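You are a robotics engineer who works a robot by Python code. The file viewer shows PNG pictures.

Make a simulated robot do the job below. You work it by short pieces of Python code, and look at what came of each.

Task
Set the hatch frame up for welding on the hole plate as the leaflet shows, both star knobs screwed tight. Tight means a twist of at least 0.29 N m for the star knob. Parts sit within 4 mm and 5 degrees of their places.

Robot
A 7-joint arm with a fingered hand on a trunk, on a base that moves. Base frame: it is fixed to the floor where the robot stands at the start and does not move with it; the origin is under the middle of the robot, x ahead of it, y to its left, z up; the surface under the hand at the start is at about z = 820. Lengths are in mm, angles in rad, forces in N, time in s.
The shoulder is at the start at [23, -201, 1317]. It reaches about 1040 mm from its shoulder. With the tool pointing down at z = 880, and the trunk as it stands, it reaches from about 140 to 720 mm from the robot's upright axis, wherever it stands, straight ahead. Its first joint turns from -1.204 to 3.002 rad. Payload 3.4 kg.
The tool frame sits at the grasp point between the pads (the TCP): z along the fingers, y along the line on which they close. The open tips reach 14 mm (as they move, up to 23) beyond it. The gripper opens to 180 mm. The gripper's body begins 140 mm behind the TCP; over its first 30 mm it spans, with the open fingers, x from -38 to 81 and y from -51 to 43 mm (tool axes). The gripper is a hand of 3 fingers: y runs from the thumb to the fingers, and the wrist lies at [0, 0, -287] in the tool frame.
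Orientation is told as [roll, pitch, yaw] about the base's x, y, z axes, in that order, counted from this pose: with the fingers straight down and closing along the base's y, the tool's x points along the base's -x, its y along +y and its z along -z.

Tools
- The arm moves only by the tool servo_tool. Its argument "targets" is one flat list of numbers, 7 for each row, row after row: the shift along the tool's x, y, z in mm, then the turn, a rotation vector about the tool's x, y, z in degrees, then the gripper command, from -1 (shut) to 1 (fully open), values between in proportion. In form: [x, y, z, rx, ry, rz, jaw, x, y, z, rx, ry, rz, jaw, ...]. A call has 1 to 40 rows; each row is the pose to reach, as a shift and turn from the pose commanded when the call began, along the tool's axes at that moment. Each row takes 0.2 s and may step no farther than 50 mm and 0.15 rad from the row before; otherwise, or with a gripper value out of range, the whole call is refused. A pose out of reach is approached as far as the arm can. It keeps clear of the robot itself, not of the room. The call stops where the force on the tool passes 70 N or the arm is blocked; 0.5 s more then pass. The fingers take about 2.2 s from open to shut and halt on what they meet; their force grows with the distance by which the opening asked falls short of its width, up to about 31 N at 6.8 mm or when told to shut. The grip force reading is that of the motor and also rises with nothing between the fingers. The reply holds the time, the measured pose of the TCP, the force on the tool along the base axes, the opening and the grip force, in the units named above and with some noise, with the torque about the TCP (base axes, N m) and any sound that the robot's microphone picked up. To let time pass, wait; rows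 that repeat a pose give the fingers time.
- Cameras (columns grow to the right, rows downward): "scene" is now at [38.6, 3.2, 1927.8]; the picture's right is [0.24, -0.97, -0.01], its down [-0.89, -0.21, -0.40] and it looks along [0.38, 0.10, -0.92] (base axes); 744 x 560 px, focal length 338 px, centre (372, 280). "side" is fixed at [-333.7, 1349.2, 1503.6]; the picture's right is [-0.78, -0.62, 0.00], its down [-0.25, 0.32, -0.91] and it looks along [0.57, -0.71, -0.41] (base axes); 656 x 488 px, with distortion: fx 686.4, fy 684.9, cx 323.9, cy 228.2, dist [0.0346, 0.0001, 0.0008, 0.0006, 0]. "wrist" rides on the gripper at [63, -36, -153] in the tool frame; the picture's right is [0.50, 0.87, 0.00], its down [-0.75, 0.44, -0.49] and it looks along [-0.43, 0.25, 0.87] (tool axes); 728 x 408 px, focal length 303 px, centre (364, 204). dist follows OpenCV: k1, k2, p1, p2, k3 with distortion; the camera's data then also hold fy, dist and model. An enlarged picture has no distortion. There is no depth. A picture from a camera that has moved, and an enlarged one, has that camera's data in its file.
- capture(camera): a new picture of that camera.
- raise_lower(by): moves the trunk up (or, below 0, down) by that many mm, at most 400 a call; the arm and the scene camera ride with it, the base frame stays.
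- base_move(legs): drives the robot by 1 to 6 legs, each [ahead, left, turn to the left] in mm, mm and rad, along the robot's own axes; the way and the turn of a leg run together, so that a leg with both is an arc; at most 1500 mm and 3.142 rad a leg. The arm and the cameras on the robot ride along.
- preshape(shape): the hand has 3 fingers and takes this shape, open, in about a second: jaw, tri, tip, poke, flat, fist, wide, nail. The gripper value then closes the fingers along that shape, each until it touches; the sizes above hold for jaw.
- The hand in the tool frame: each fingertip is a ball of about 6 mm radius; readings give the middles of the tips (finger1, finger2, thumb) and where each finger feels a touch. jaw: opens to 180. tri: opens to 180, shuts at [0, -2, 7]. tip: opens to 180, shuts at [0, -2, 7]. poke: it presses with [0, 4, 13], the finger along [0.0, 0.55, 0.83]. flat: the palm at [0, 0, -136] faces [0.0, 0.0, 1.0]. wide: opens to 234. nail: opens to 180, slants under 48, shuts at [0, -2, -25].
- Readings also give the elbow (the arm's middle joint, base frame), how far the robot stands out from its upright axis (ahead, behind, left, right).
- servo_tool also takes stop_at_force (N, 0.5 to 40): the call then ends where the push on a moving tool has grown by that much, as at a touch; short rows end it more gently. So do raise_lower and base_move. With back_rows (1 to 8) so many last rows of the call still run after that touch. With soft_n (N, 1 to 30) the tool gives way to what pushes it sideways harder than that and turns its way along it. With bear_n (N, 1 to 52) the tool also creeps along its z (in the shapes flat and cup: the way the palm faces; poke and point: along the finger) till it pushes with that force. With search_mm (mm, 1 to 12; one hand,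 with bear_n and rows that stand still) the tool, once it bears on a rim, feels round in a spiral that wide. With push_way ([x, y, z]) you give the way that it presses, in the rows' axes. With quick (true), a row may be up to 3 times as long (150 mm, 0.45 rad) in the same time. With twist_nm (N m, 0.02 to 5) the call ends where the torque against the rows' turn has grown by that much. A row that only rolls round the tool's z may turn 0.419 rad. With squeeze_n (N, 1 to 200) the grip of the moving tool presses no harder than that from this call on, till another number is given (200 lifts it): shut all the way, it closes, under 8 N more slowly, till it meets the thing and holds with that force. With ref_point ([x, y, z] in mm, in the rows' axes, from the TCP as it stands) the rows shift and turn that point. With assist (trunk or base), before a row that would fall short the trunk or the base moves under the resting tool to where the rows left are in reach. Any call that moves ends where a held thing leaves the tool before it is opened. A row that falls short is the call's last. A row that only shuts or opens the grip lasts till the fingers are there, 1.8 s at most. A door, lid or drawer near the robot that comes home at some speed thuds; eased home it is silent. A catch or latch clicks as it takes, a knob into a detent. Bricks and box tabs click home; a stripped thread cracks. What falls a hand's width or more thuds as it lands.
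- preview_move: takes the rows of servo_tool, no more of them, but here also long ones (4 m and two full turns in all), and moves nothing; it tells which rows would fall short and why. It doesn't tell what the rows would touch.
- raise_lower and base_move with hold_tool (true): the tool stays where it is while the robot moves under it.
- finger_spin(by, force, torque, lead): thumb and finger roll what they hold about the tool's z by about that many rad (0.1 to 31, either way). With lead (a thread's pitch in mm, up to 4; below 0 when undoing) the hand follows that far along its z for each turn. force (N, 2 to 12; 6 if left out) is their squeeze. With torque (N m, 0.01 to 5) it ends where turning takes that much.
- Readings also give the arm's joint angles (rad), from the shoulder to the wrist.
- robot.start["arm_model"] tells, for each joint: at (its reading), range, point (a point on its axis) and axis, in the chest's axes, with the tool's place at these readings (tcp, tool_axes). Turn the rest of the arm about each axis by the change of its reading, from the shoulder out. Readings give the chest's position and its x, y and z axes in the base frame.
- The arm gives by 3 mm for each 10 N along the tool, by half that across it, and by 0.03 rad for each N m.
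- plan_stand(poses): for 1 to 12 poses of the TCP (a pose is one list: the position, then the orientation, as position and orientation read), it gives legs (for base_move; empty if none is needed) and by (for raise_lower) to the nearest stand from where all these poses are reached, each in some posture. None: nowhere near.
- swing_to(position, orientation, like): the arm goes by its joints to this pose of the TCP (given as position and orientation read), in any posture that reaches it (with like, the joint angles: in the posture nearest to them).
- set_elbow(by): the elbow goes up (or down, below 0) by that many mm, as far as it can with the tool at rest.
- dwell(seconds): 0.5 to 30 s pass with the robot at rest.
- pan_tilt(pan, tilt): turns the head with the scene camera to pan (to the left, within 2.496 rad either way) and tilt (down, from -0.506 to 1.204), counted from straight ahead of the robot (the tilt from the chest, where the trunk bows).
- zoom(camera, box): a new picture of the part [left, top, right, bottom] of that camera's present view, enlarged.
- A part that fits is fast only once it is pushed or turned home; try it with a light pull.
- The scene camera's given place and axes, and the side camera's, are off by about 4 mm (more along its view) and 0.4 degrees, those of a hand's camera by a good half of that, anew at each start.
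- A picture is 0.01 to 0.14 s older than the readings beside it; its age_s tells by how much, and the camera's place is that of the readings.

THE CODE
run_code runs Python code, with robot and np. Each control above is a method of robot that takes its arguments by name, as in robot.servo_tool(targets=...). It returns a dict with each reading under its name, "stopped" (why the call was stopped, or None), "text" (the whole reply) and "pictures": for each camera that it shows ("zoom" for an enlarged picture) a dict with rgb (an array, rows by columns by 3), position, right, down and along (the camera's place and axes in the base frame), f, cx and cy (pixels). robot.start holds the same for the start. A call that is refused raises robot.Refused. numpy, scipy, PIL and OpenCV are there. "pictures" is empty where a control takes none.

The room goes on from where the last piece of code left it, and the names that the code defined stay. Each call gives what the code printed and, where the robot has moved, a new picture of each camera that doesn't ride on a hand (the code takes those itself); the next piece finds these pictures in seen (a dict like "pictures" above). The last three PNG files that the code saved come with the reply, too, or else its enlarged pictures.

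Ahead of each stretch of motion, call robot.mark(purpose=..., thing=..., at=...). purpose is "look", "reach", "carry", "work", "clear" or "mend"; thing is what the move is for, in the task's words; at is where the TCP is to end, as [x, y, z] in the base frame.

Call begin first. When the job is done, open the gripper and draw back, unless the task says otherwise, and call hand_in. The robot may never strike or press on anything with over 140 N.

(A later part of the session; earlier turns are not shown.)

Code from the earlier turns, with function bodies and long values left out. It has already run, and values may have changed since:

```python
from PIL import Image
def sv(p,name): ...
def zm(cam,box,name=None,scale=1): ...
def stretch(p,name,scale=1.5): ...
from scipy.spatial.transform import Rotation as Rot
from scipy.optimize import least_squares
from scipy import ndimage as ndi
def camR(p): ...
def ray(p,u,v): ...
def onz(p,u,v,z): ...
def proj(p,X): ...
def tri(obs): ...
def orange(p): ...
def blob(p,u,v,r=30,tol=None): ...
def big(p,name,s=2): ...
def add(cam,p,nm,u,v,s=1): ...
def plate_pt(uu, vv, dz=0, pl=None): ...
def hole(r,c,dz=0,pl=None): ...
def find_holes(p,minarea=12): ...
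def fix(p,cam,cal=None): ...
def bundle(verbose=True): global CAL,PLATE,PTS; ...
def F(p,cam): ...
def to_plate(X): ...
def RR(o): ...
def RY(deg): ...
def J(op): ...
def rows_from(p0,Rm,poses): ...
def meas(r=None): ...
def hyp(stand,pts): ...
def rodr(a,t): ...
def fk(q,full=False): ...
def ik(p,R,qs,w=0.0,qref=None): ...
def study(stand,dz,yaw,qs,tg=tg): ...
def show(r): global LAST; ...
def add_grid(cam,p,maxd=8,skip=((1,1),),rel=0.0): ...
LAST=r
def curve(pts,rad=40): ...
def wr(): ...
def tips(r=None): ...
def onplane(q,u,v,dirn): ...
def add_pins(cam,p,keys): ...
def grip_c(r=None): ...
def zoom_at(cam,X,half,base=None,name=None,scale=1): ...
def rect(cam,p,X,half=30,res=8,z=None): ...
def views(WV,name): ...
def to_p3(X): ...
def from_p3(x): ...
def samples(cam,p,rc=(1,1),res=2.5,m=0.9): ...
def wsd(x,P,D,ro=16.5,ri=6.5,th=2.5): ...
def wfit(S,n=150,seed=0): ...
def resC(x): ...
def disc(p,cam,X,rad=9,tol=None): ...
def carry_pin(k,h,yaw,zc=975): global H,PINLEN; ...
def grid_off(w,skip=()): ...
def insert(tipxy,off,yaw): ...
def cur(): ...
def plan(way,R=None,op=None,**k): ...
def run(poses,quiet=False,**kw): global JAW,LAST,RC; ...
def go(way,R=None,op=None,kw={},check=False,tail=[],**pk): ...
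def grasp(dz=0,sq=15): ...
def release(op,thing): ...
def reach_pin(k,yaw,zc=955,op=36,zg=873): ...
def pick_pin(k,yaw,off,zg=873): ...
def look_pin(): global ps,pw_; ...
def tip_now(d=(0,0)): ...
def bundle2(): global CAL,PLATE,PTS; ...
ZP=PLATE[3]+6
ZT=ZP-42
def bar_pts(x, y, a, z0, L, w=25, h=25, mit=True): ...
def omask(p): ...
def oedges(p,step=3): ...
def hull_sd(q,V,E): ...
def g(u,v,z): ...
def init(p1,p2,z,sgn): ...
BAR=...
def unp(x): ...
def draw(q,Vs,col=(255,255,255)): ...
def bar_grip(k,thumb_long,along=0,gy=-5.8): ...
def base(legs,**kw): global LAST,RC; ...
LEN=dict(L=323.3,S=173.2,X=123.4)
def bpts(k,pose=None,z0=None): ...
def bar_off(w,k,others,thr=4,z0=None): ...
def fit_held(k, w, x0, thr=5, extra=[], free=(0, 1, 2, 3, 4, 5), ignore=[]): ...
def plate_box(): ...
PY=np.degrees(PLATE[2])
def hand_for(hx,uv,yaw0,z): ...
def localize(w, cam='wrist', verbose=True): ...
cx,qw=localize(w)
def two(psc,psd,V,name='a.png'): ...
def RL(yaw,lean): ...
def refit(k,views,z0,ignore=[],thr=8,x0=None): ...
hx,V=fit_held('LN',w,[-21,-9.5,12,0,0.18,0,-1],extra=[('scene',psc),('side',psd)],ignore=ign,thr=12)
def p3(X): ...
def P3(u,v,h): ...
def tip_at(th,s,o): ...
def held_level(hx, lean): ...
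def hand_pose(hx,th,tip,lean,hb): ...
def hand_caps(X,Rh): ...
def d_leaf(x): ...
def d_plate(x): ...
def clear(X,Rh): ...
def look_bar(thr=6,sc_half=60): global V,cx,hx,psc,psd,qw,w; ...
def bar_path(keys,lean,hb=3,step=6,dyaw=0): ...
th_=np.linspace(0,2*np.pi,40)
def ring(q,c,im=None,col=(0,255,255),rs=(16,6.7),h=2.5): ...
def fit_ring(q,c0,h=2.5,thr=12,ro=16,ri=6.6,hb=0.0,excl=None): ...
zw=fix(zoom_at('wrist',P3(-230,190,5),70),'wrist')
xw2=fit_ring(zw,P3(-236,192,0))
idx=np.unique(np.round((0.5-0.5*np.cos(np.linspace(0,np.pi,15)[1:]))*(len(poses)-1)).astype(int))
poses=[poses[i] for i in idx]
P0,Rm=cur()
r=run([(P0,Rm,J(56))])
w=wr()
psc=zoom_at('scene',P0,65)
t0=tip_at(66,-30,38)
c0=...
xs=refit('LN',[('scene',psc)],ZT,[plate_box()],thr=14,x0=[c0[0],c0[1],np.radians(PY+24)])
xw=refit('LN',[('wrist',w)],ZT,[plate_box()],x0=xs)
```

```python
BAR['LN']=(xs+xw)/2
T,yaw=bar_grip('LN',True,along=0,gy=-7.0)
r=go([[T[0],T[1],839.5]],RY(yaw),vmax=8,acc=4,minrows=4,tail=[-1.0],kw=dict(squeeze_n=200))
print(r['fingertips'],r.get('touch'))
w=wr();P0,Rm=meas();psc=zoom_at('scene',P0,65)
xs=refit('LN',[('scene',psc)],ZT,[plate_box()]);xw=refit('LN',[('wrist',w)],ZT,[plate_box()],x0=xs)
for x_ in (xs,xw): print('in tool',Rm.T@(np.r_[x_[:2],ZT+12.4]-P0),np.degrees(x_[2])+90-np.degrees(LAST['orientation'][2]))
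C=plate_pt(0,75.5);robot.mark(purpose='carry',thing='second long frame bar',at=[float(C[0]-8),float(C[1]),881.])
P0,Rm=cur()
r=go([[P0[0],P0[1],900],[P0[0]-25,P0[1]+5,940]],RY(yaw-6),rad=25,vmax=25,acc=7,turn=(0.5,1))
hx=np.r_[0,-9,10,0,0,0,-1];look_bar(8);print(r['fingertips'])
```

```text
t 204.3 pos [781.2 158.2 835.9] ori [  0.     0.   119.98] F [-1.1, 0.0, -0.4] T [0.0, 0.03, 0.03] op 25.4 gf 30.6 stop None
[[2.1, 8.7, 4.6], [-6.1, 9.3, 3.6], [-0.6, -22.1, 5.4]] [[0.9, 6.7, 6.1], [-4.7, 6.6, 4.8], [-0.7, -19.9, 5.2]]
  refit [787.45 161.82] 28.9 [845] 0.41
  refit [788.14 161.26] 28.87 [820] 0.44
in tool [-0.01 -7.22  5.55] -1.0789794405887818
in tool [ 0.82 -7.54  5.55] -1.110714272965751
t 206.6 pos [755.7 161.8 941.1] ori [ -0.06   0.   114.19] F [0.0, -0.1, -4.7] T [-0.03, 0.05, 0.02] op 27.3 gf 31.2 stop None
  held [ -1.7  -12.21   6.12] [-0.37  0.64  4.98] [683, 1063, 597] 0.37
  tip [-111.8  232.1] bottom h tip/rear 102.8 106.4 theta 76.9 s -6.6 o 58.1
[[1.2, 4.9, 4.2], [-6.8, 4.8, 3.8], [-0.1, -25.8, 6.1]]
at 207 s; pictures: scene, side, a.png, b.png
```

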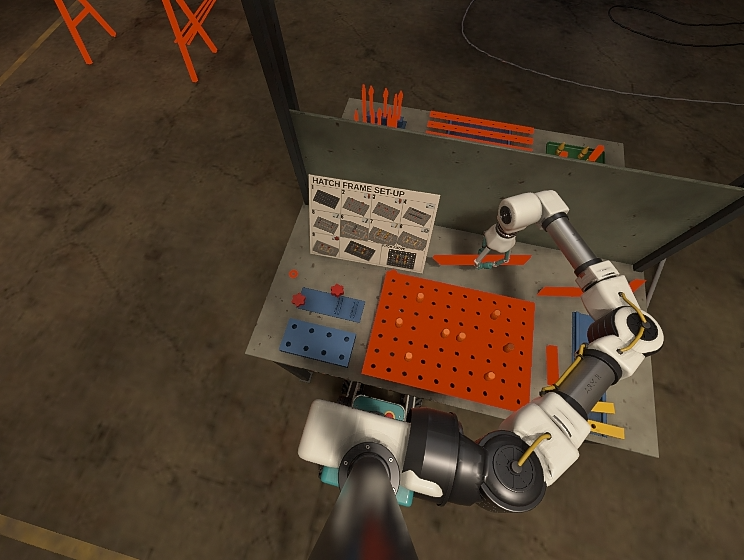

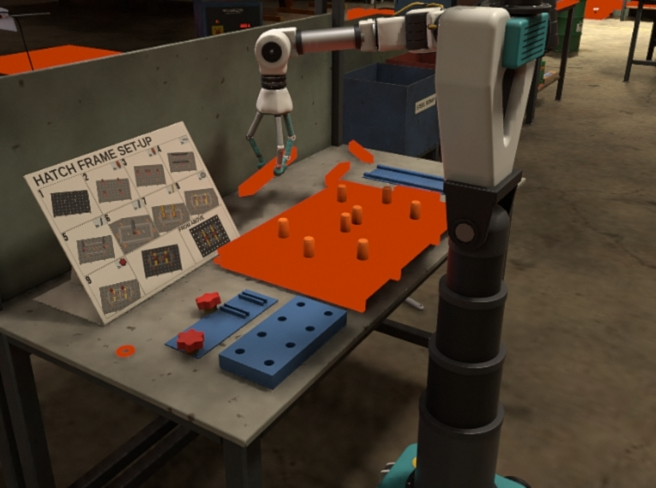

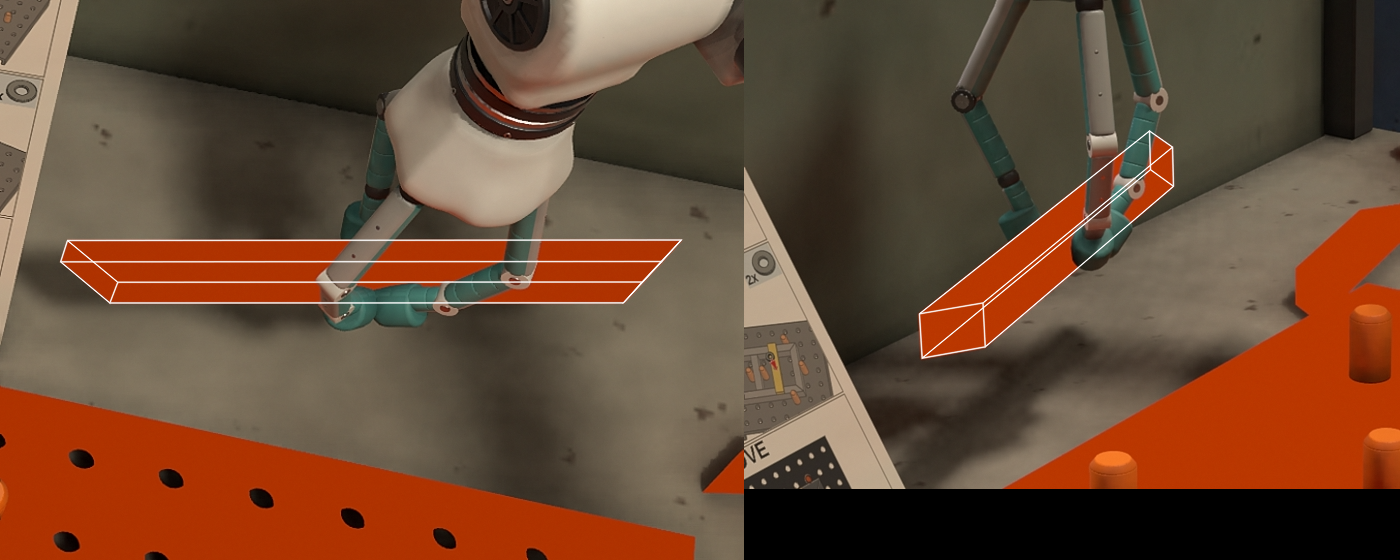

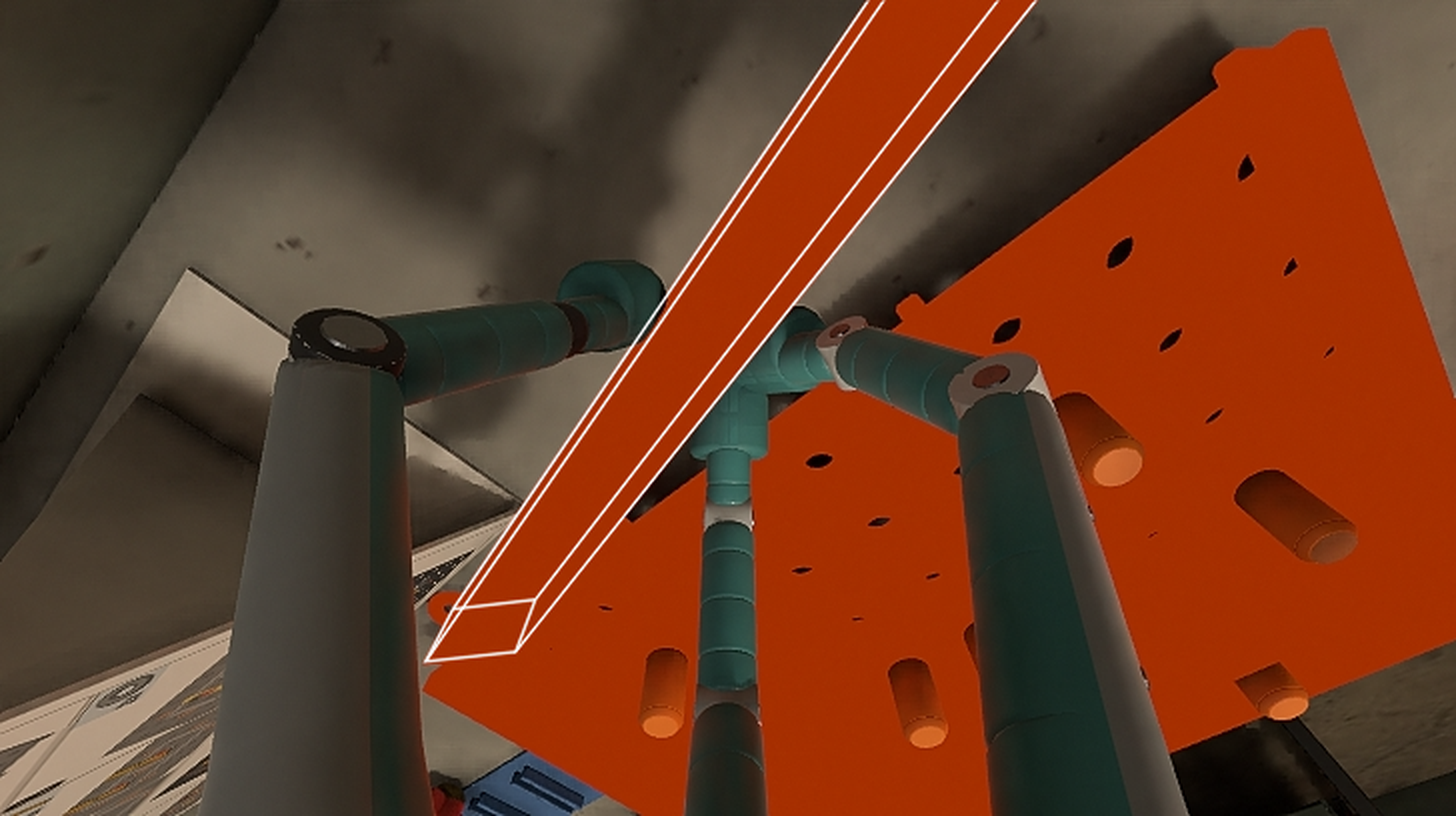

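```python
def apply_c(q,cx,P0):
    Rr=Rot.from_rotvec(cx[3:]).as_matrix();p=dict(q);p['position']=P0+cx[:3]+Rr@(q['position']-P0)
    for k in ('right','down','along'): p[k]=Rr@q[k]
    return p
def scene_fix():
    p=zoom_at('scene',plate_pt(0,0),95);c,_=localize(p,'scene',False);return c
def fit_held2(k,x0,thr=4,ignore=[],use_side=True,sc_half=60):
    global w,cx,qw
    w=wr();cx,qw=localize(w);P0,Rm=meas();cs=scene_fix();c=P0+Rm@np.array(x0[:3])
    qs=apply_c(fix(zoom_at('scene',c,sc_half),'scene'),cs,P0);qd=fix(zoom_at('side',c,75),'side')
    Pt=P0+cx[:3];Rt=Rot.from_rotvec(cx[3:]).as_matrix()@Rm;sg=x0[6]
    V0=bar_pts(0,0,sg*np.pi/2,-12.4,LEN[k[0]],24.8,24.8,k!='X')
    def V(x): return Pt+(V0@Rot.from_rotvec(x[3:6]).as_matrix().T+x[:3])@Rt.T
    obs=[]
    for q in [qw,qs]+([qd] if use_side else []):
        E=oedges(q,1);a=q['rgb'].astype(int)
        gr=ndi.binary_dilation((a[...,1]>a[...,0]+8),iterations=4);E=E[~gr[E[:,1].astype(int),E[:,0].astype(int)]]
        for o in ignore: E=E[np.abs(hull_sd(q,o,E))>2.5]
        obs.append((q,E))
    x=np.array(x0[:6],float);xi=x.copy()
    for t in (thr*2,thr,thr/2,1.5):
        sel=[E[np.abs(hull_sd(q,V(x),E))<t] for q,E in obs]
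        s=least_squares(lambda x:np.r_[np.concatenate([hull_sd(q,V(x),E) for (q,_),E in zip(obs,sel)]),(x-xi)/[2,2,1,.02,.05,.05]],x,loss='cauchy',f_scale=t/3,x_scale=[1,1,1,.01,.01,.01]);x=s.x
    print('  held',x[:3],np.degrees(x[3:]),[len(e) for e in sel],np.abs(s.fun).mean().round(2))
    o=np.zeros((560,1400,3),np.uint8);a=draw(qs,[V(x)]);b=draw(qd,[V(x)]);o[:a.shape[0],:a.shape[1]]=a;o[:b.shape[0],744:744+b.shape[1]]=b;Image.fromarray(o).save('a.png')
    Image.fromarray(draw(qw,[V(x)])).resize((1456,816),Image.LANCZOS).save('b.png')
    return np.r_[x,sg]
hx=fit_held2('LN',hx,ignore=[plate_box()])
T,yaw=hand_for(hx,(0,67),PY+90,925)
r=go([[T[0]+15,T[1],943],T],RY(yaw),rad=15,vmax=30,acc=8,turn=(0,0.8),check=True)
hx2=fit_held2('LN',hx,thr=1.5,ignore=[plate_box()]);print(r['fingertips'])
```

```text
localize 6 [ 0.56 -2.16 -0.62] [-0.04 -0.02 -0.01] res px 0.08
  held [ -3.99 -12.57   5.3 ] [-0.64  0.68  4.95] [682, 1034, 583] 0.43
t 209.5 pos [561.6 193.  925.7] ori [ -0.06   0.06 101.07] F [-0.8, 0.0, -4.2] T [-0.03, 0.03, 0.0] op 27.3 gf 31.1 stop None
  localize 10 [ 0.66 -1.07 -0.23] [-0.02 -0.03 -0.03] res px 0.11
  held [ -5.71 -11.85   4.34] [-0.52  0.98  5.07] [21, 43, 94] 0.54
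[[1.2, 4.9, 4.2], [-6.8, 4.8, 3.8], [-0.1, -25.8, 6.1]]
at 209 s; pictures: scene, side, a.png, b.png
```

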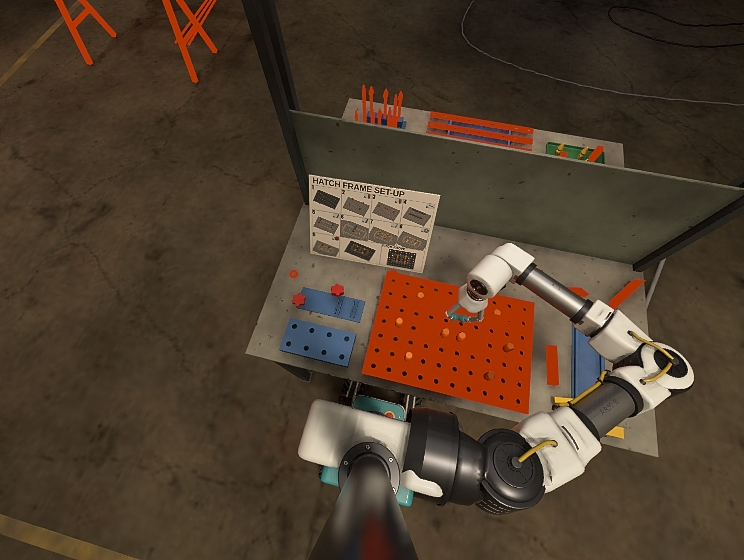

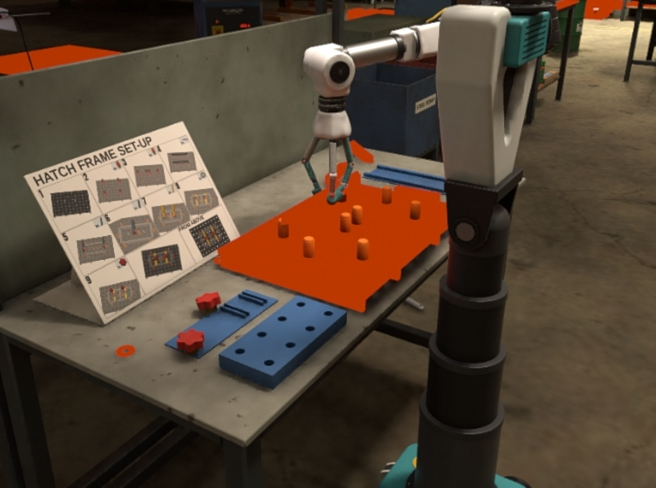

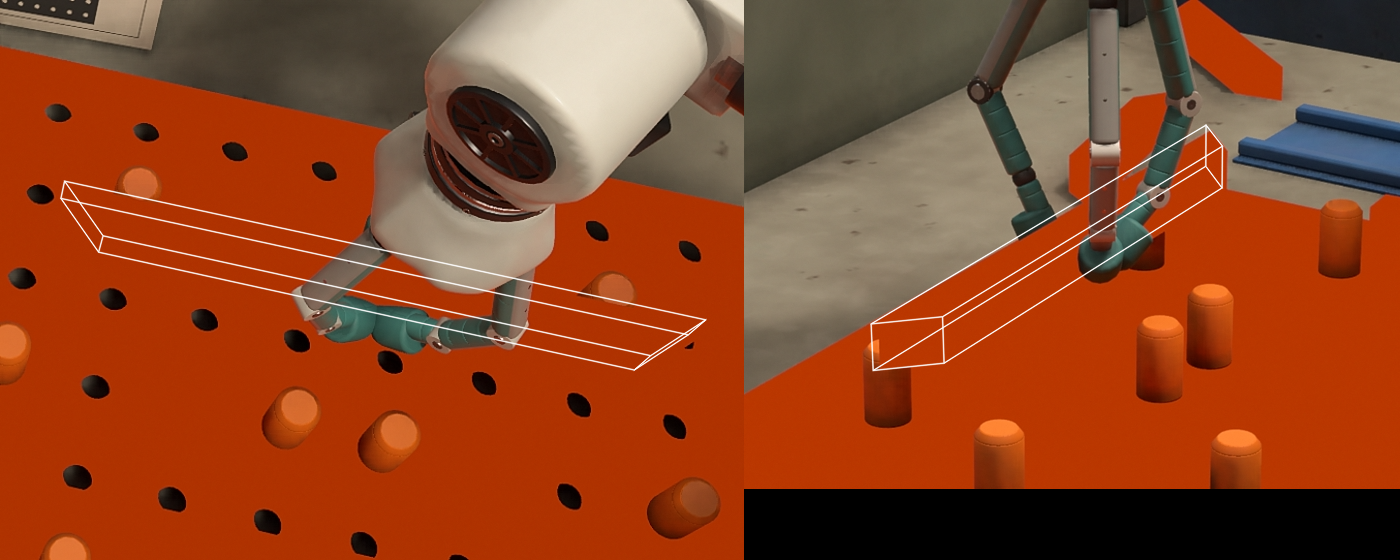

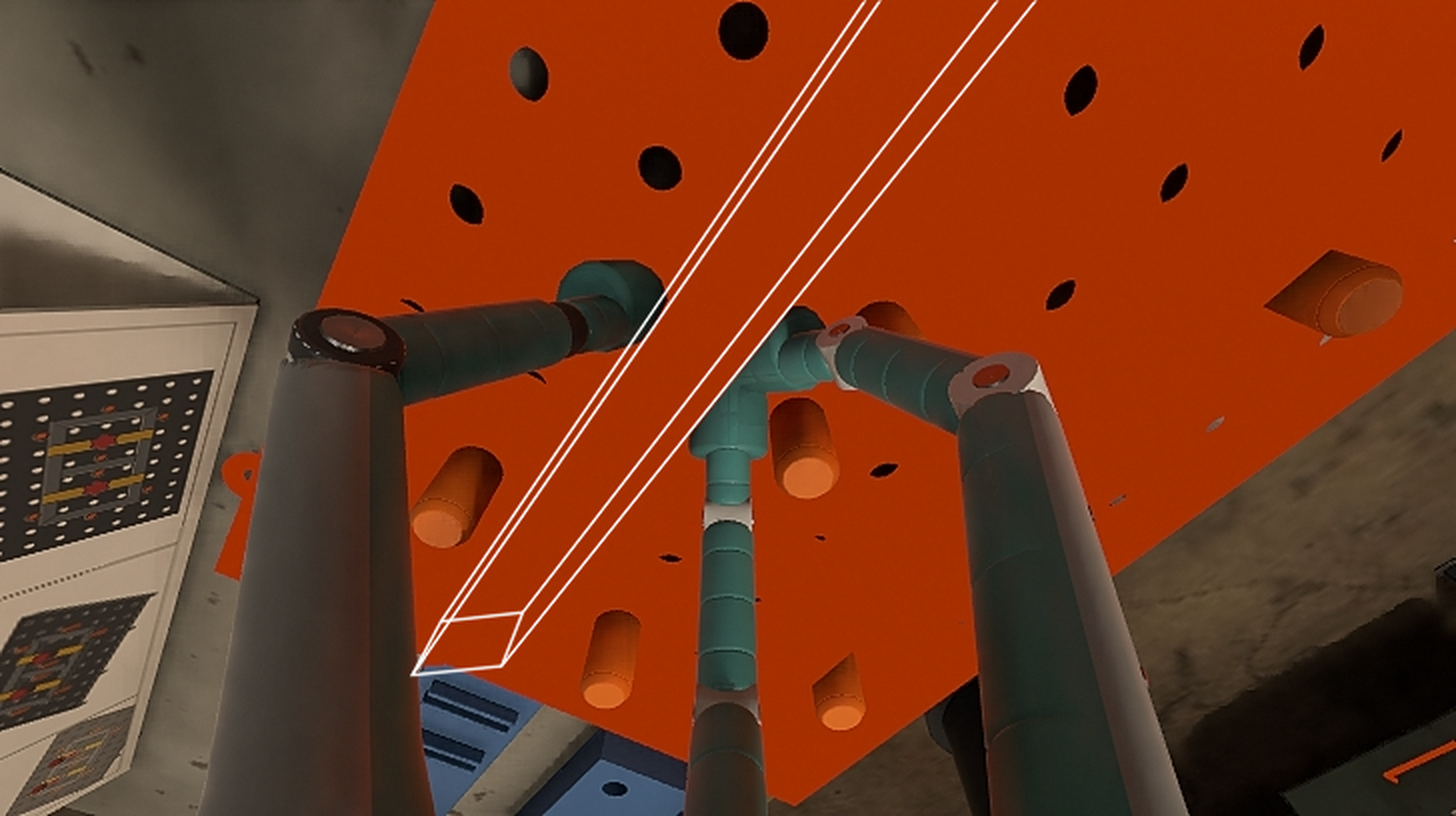

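```python
import inspect
hx2=fit_held2('LF',hx)
big(robot.capture(camera='scene')['pictures']['scene'],'c.png',2)
print(hand_for(hx,(0,69),PY+90,877))
```

```text
  localize 10 [ 0.66 -1.05 -0.25] [-0.02 -0.03 -0.03] res px 0.12
  held [ -3.75 -10.24   5.41] [-6.98 -0.14  5.3 ] [47, 99, 419] 0.49
(array([562.71, 190.55, 877.  ]), np.float64(101.01146551979188))
at 209 s; pictures: a.png, b.png, c.png
```

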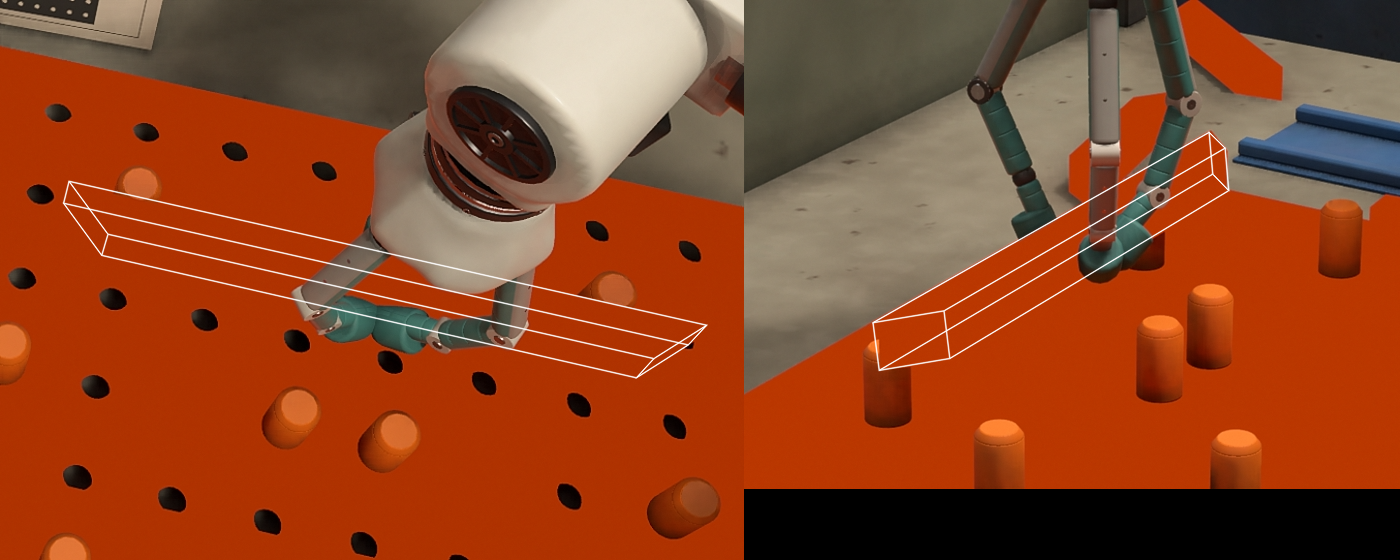

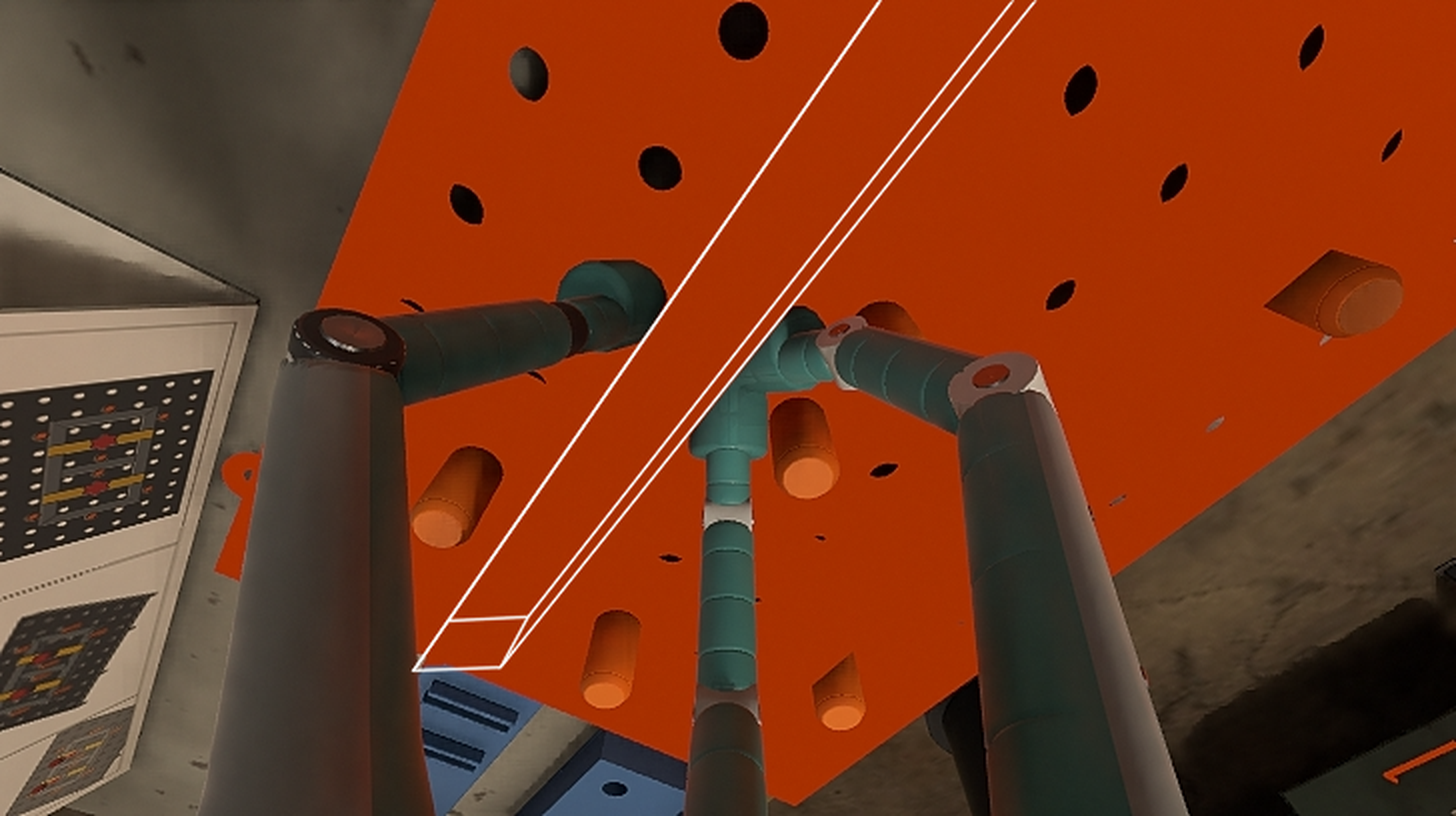

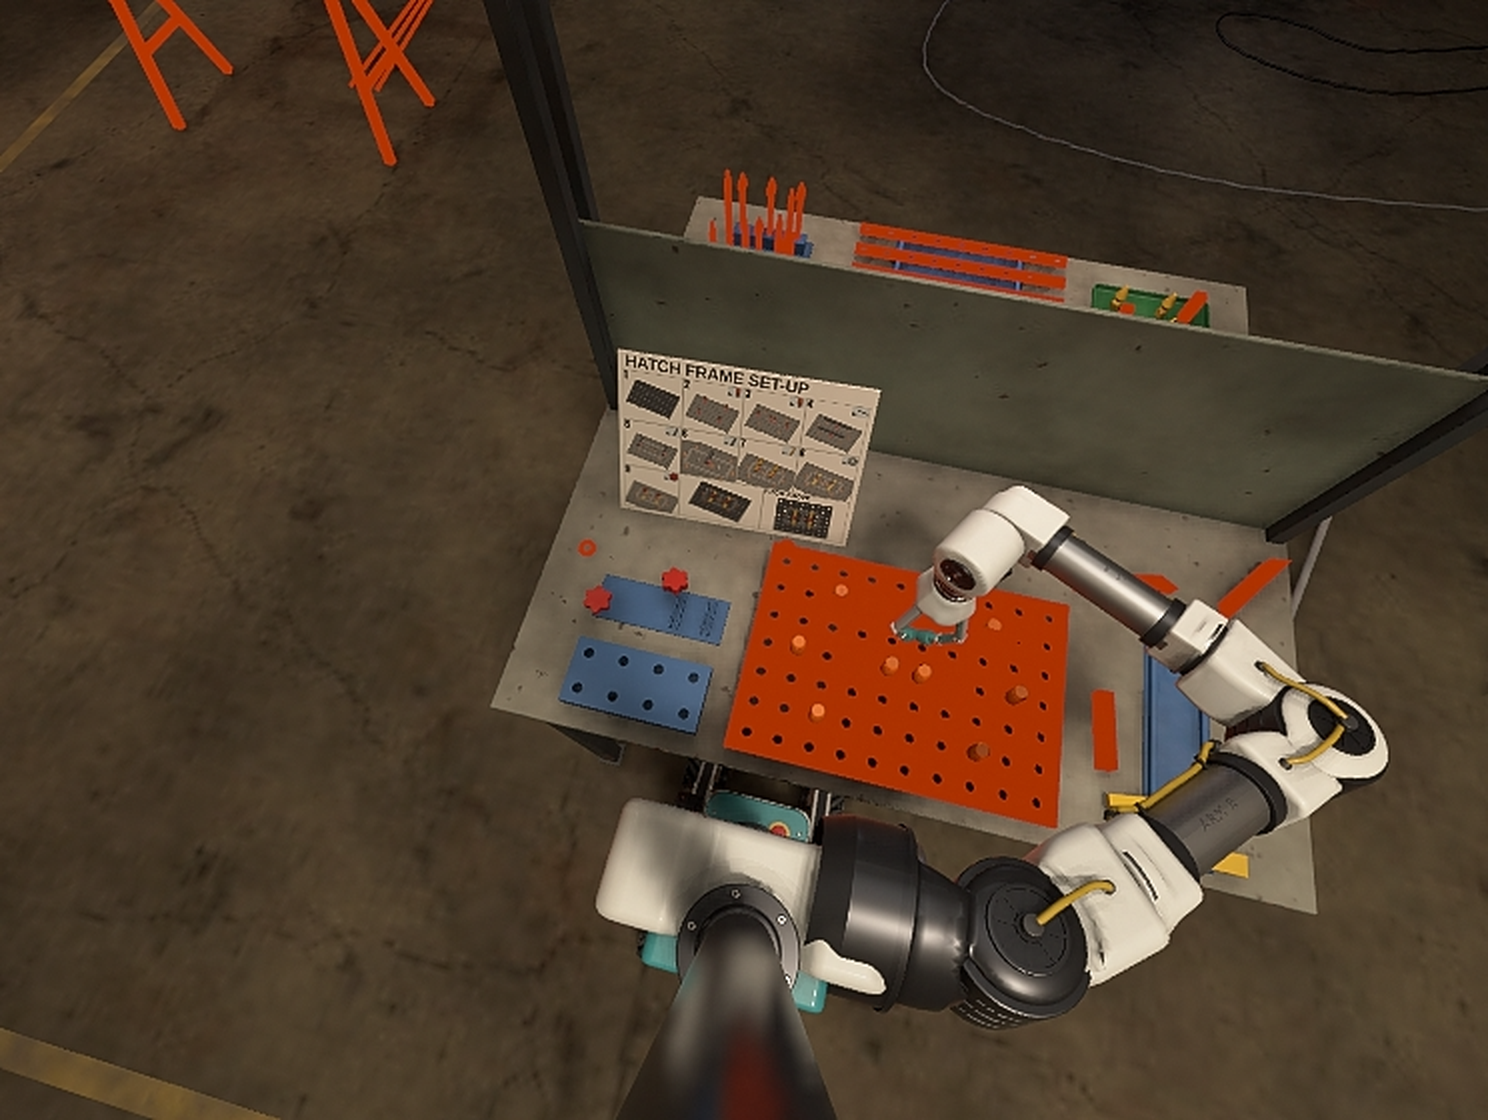

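```python
hx=np.r_[-3.8,-11.8,5.3,0,0,np.radians(5.1),-1]
T,yaw=hand_for(hx,(0,69),PY+90,874);T[:2]-=cx[:2]
robot.mark(purpose='carry',thing='long bar',at=[float(v) for v in T])
r=go([[T[0],T[1],912],T],RY(yaw),kw=dict(stop_at_force=9),vmax=5,acc=2,rad=8)
hx2=fit_held2('LF',hx);print(LAST['fingertips'])
```

```text
t 212.6 pos [561.5 191.9 878.8] ori [ -0.06   0.06 101.07] F [0.7, -0.8, -1.4] T [-0.01, 0.04, 0.04] op 26.3 gf 30.8 stop stopped in row 12: the force on the tool changed by as much as was asked; the commanded pose now lies on the row's line, as far along as the tool got
  localize 6 [-0.68 -1.76 -0.35] [0.01 0.   0.01] res px 0.08
  held [ -1.21 -12.51   5.16] [-5.68 -0.35  4.57] [93, 123, 185] 0.52
[[1.0, 5.3, 5.0], [-6.8, 4.8, 5.1], [-0.1, -25.8, 6.1]]
at 213 s; pictures: scene, side, a.png, b.png
```

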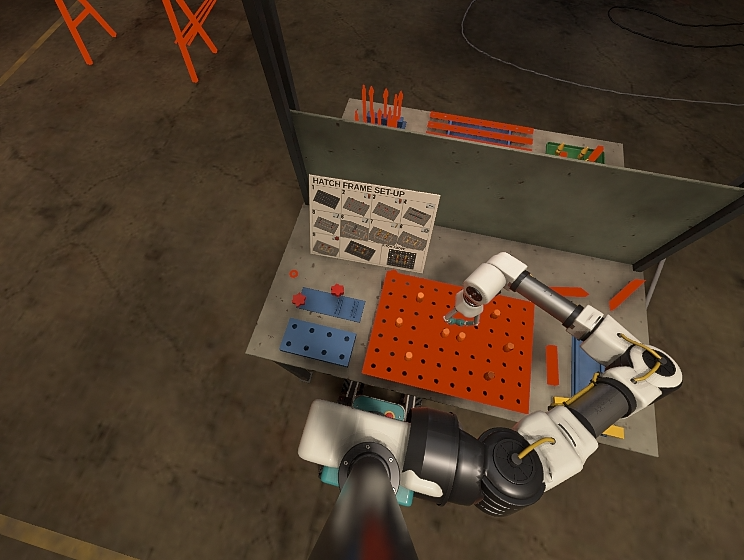

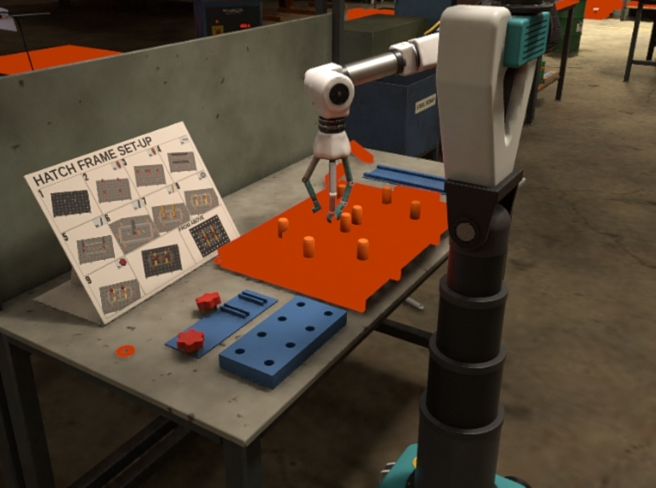

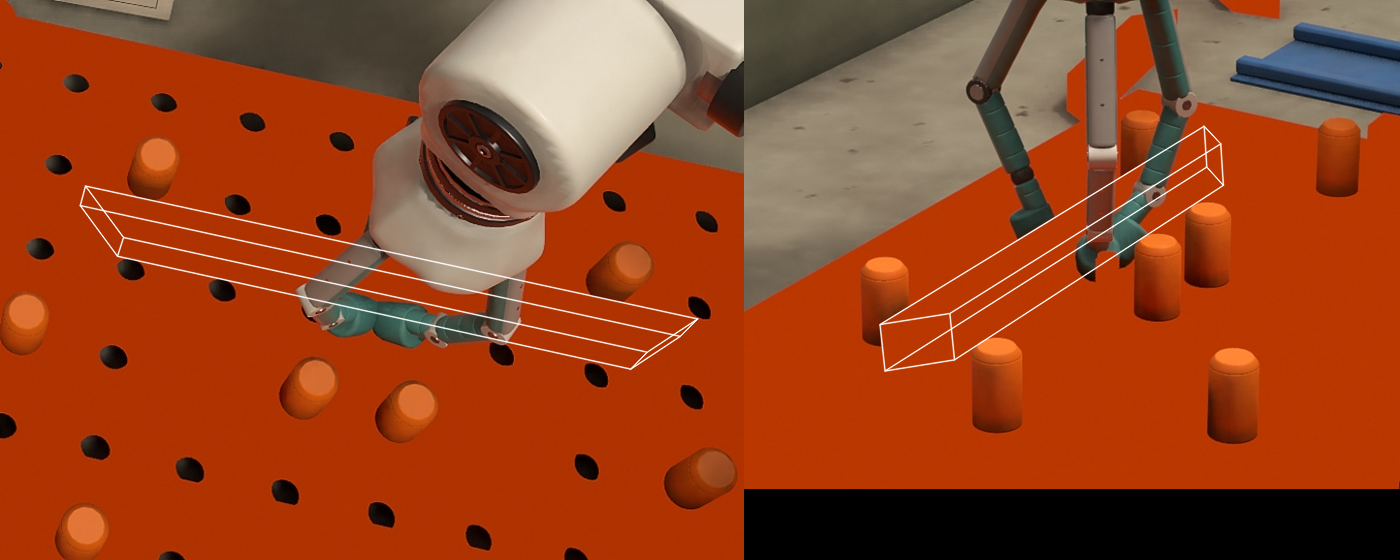

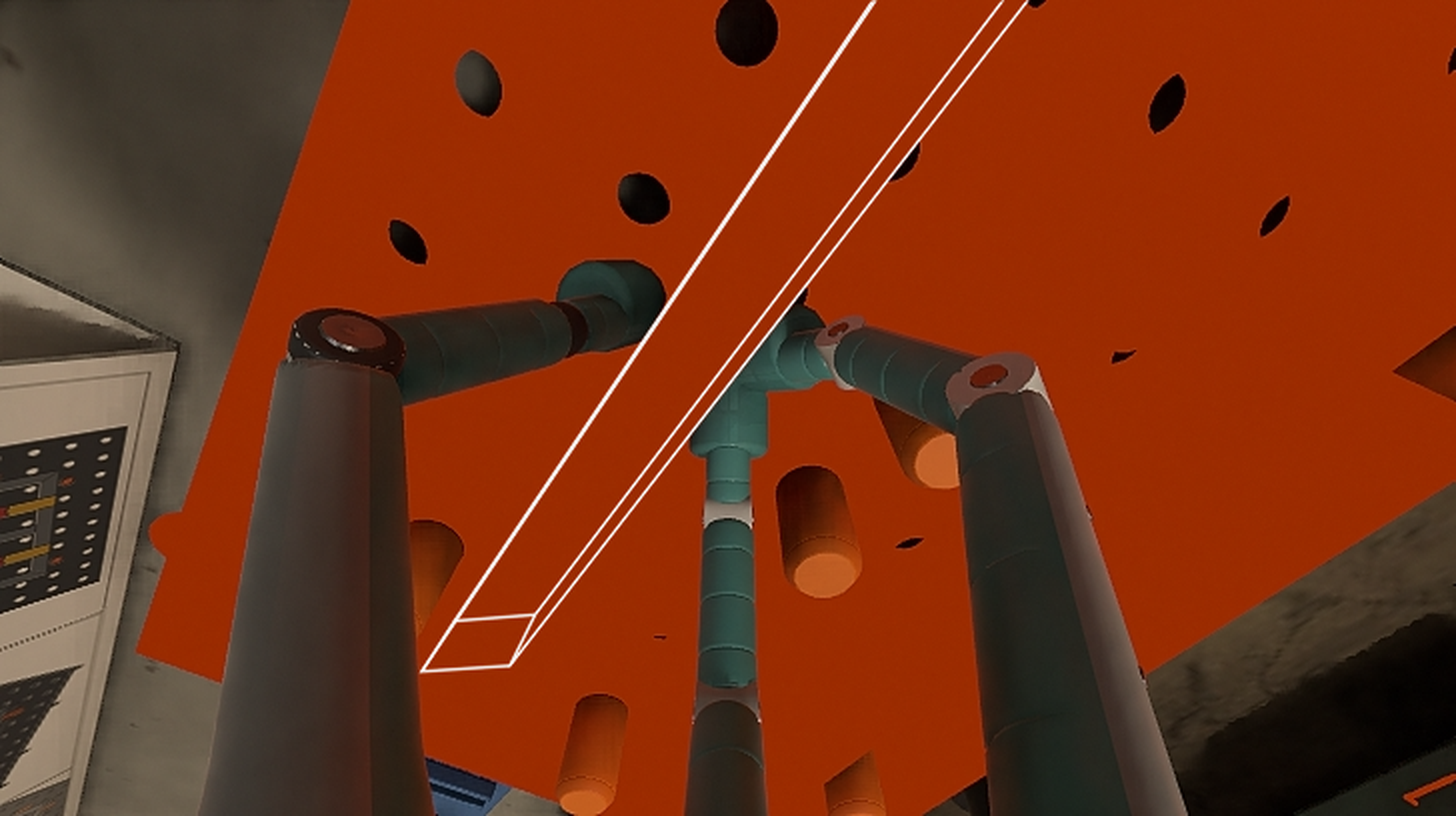

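```python
hx=np.r_[-3.7,-12.2,5.3,0,0,np.radians(4.7),-1]
P0,Rm=meas();print('bar now',to_plate(P0+cx[:3]+Rm@hx[:3]))
T,yaw=hand_for(hx,(0,77.0),PY+90,P0[2]);T[:2]-=cx[:2]
robot.mark(purpose='carry',thing='long bar',at=[float(v) for v in T])
r=go([T],RY(yaw),kw=dict(stop_at_force=9),vmax=2.5,acc=2)
hx2=fit_held2('LF',hx);P0,Rm=meas();print('bar now',to_plate(P0+cx[:3]+Rm@hx[:3]),LAST['fingertips'])
```

```text
bar now [ 0.52 66.73]
t 214.1 pos [570.7 192.  878.7] ori [  0.06   0.06 101.07] F [-3.7, -0.9, -1.6] T [0.01, 0.1, -0.03] op 26.1 gf 30.8 stop None
  localize 7 [ 0.61 -1.21 -0.04] [ 0.01 -0.03 -0.01] res px 0.13
  held [ -2.   -10.21   5.89] [-3.68 -0.29  5.02] [120, 191, 127] 0.49
bar now [ 0.99 77.22] [[0.6, 5.8, 5.1], [-6.8, 4.8, 5.1], [-0.1, -25.8, 6.1]]
at 214 s; pictures: scene, side, a.png, b.png
```

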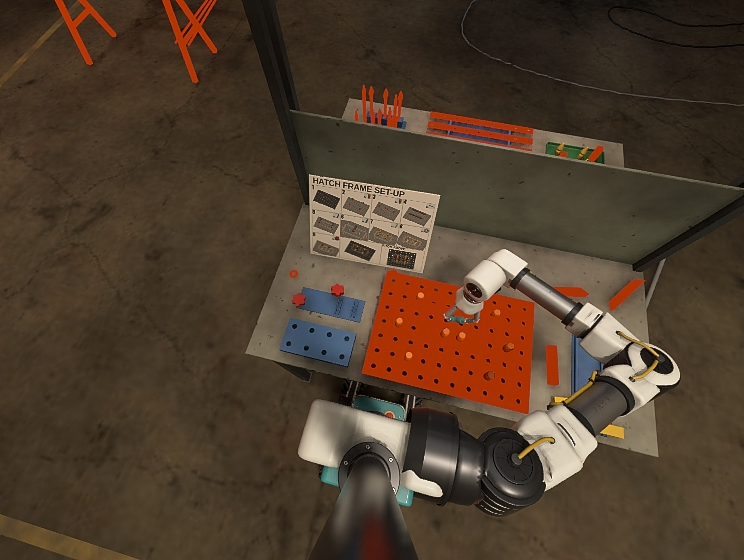

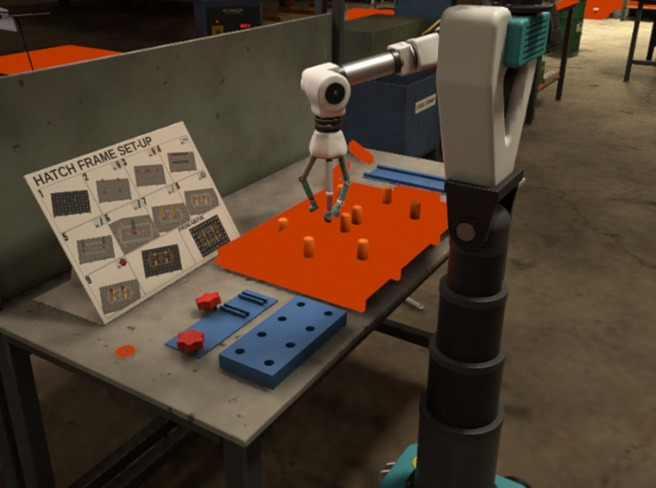

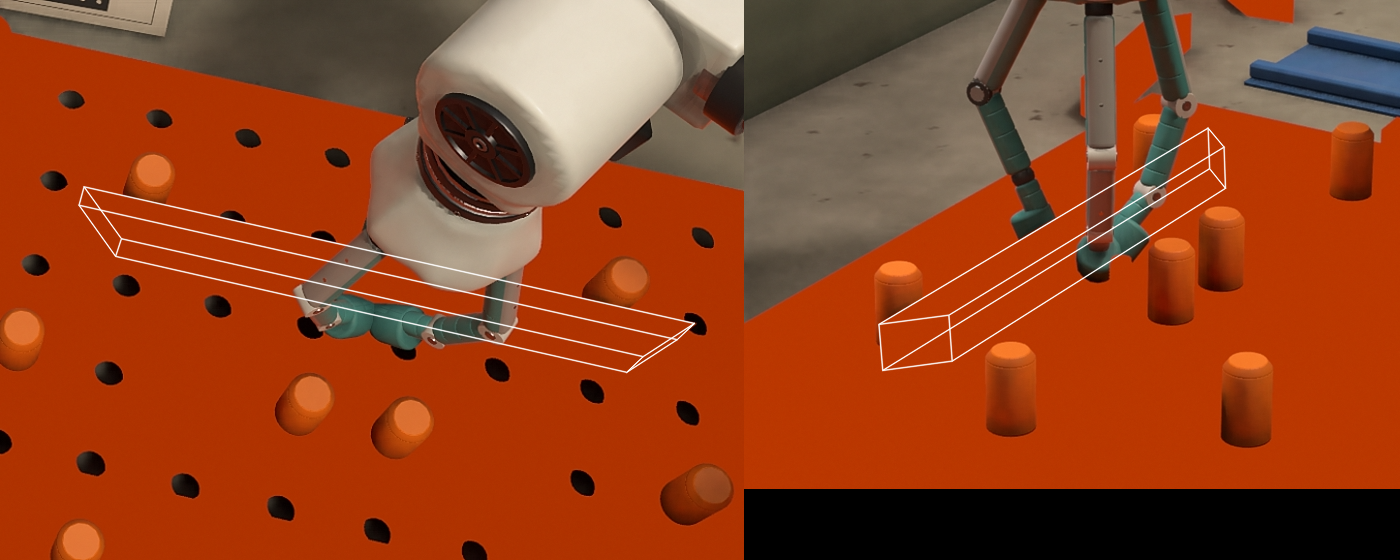

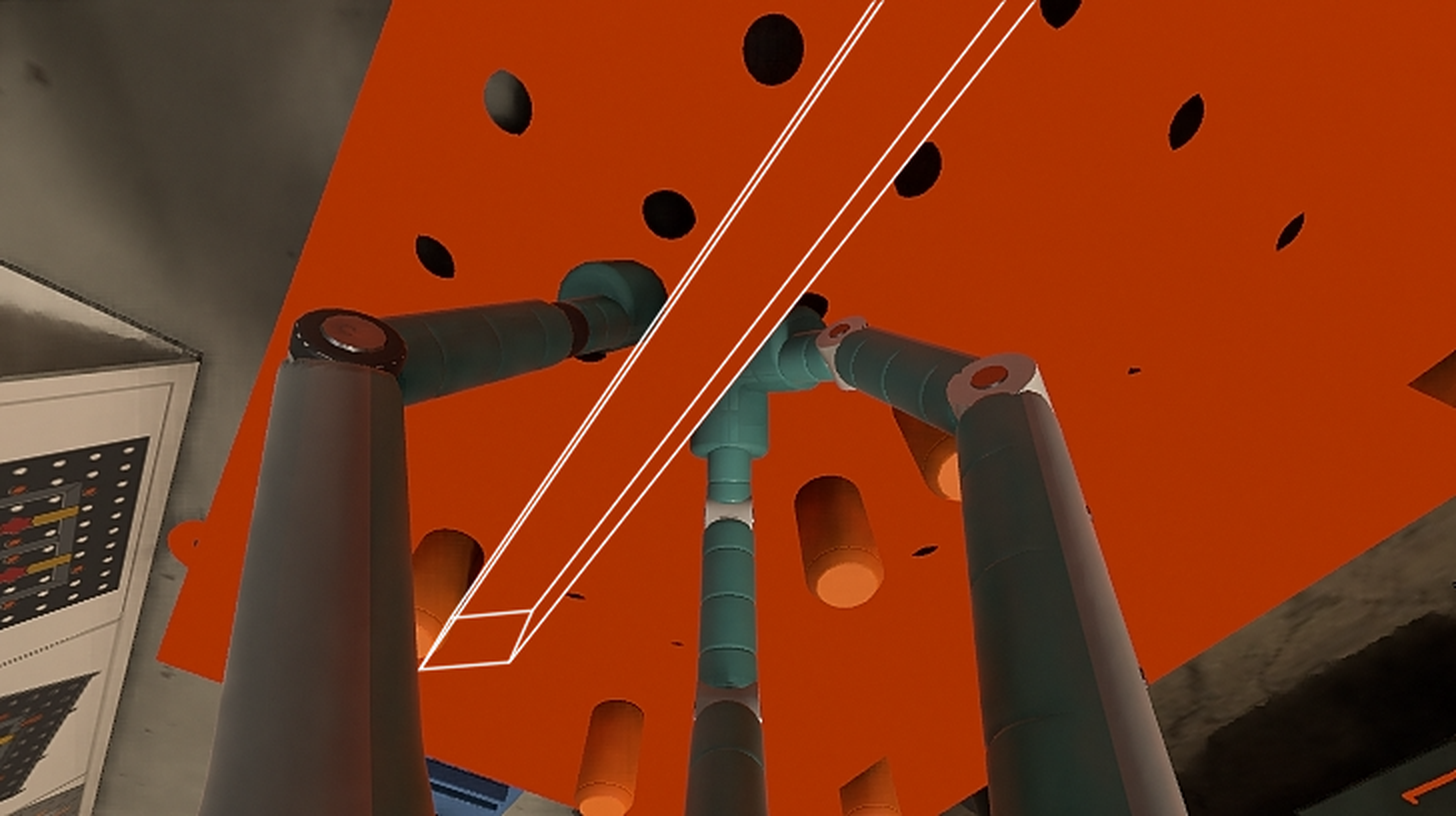

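```python
def frame_bar(k,u,v,da=0,z0=None):
    # k: far, near, left, right, cross
    a={'far':0,'near':180,'left':90,'right':-90,'cross':90}[k]+PY+da
    L={'far':'L','near':'L','left':'S','right':'S','cross':'X'}[k]
    X=plate_pt(u,v);return bar_pts(X[0],X[1],np.radians(a),ZP if z0 is None else z0,LEN[L],24.8,24.8,k!='cross')
def look(cam,X,half,Vs,cs=None,S=1):
    q=fix(zoom_at(cam,X,half),cam)
    if cs is not None: q=apply_c(q,cs,meas()[0])
    return q,draw(q,Vs)
cs=scene_fix()
Vs=[frame_bar('far',0,75.6),frame_bar('near',0,-75.6)]
ims=[]
for uv in [(155,88),(-150,88),(150,-80),(-150,-80)]:
    q,im=look('scene',plate_pt(*uv,10),22,Vs,cs);ims.append(im)
Image.fromarray(np.vstack([np.hstack(ims[:2]),np.hstack(ims[2:])])).save('a.png')
ims=[]
for uv in [(-150,88),(-150,-80),(140,88),(140,-80)]:
    q,im=look('side',plate_pt(*uv,10),35,Vs);ims.append(im)
Image.fromarray(np.vstack([np.hstack(ims[:2]),np.hstack(ims[2:])])).save('b.png')
```

```text
at 214 s; pictures: a.png, b.png
```

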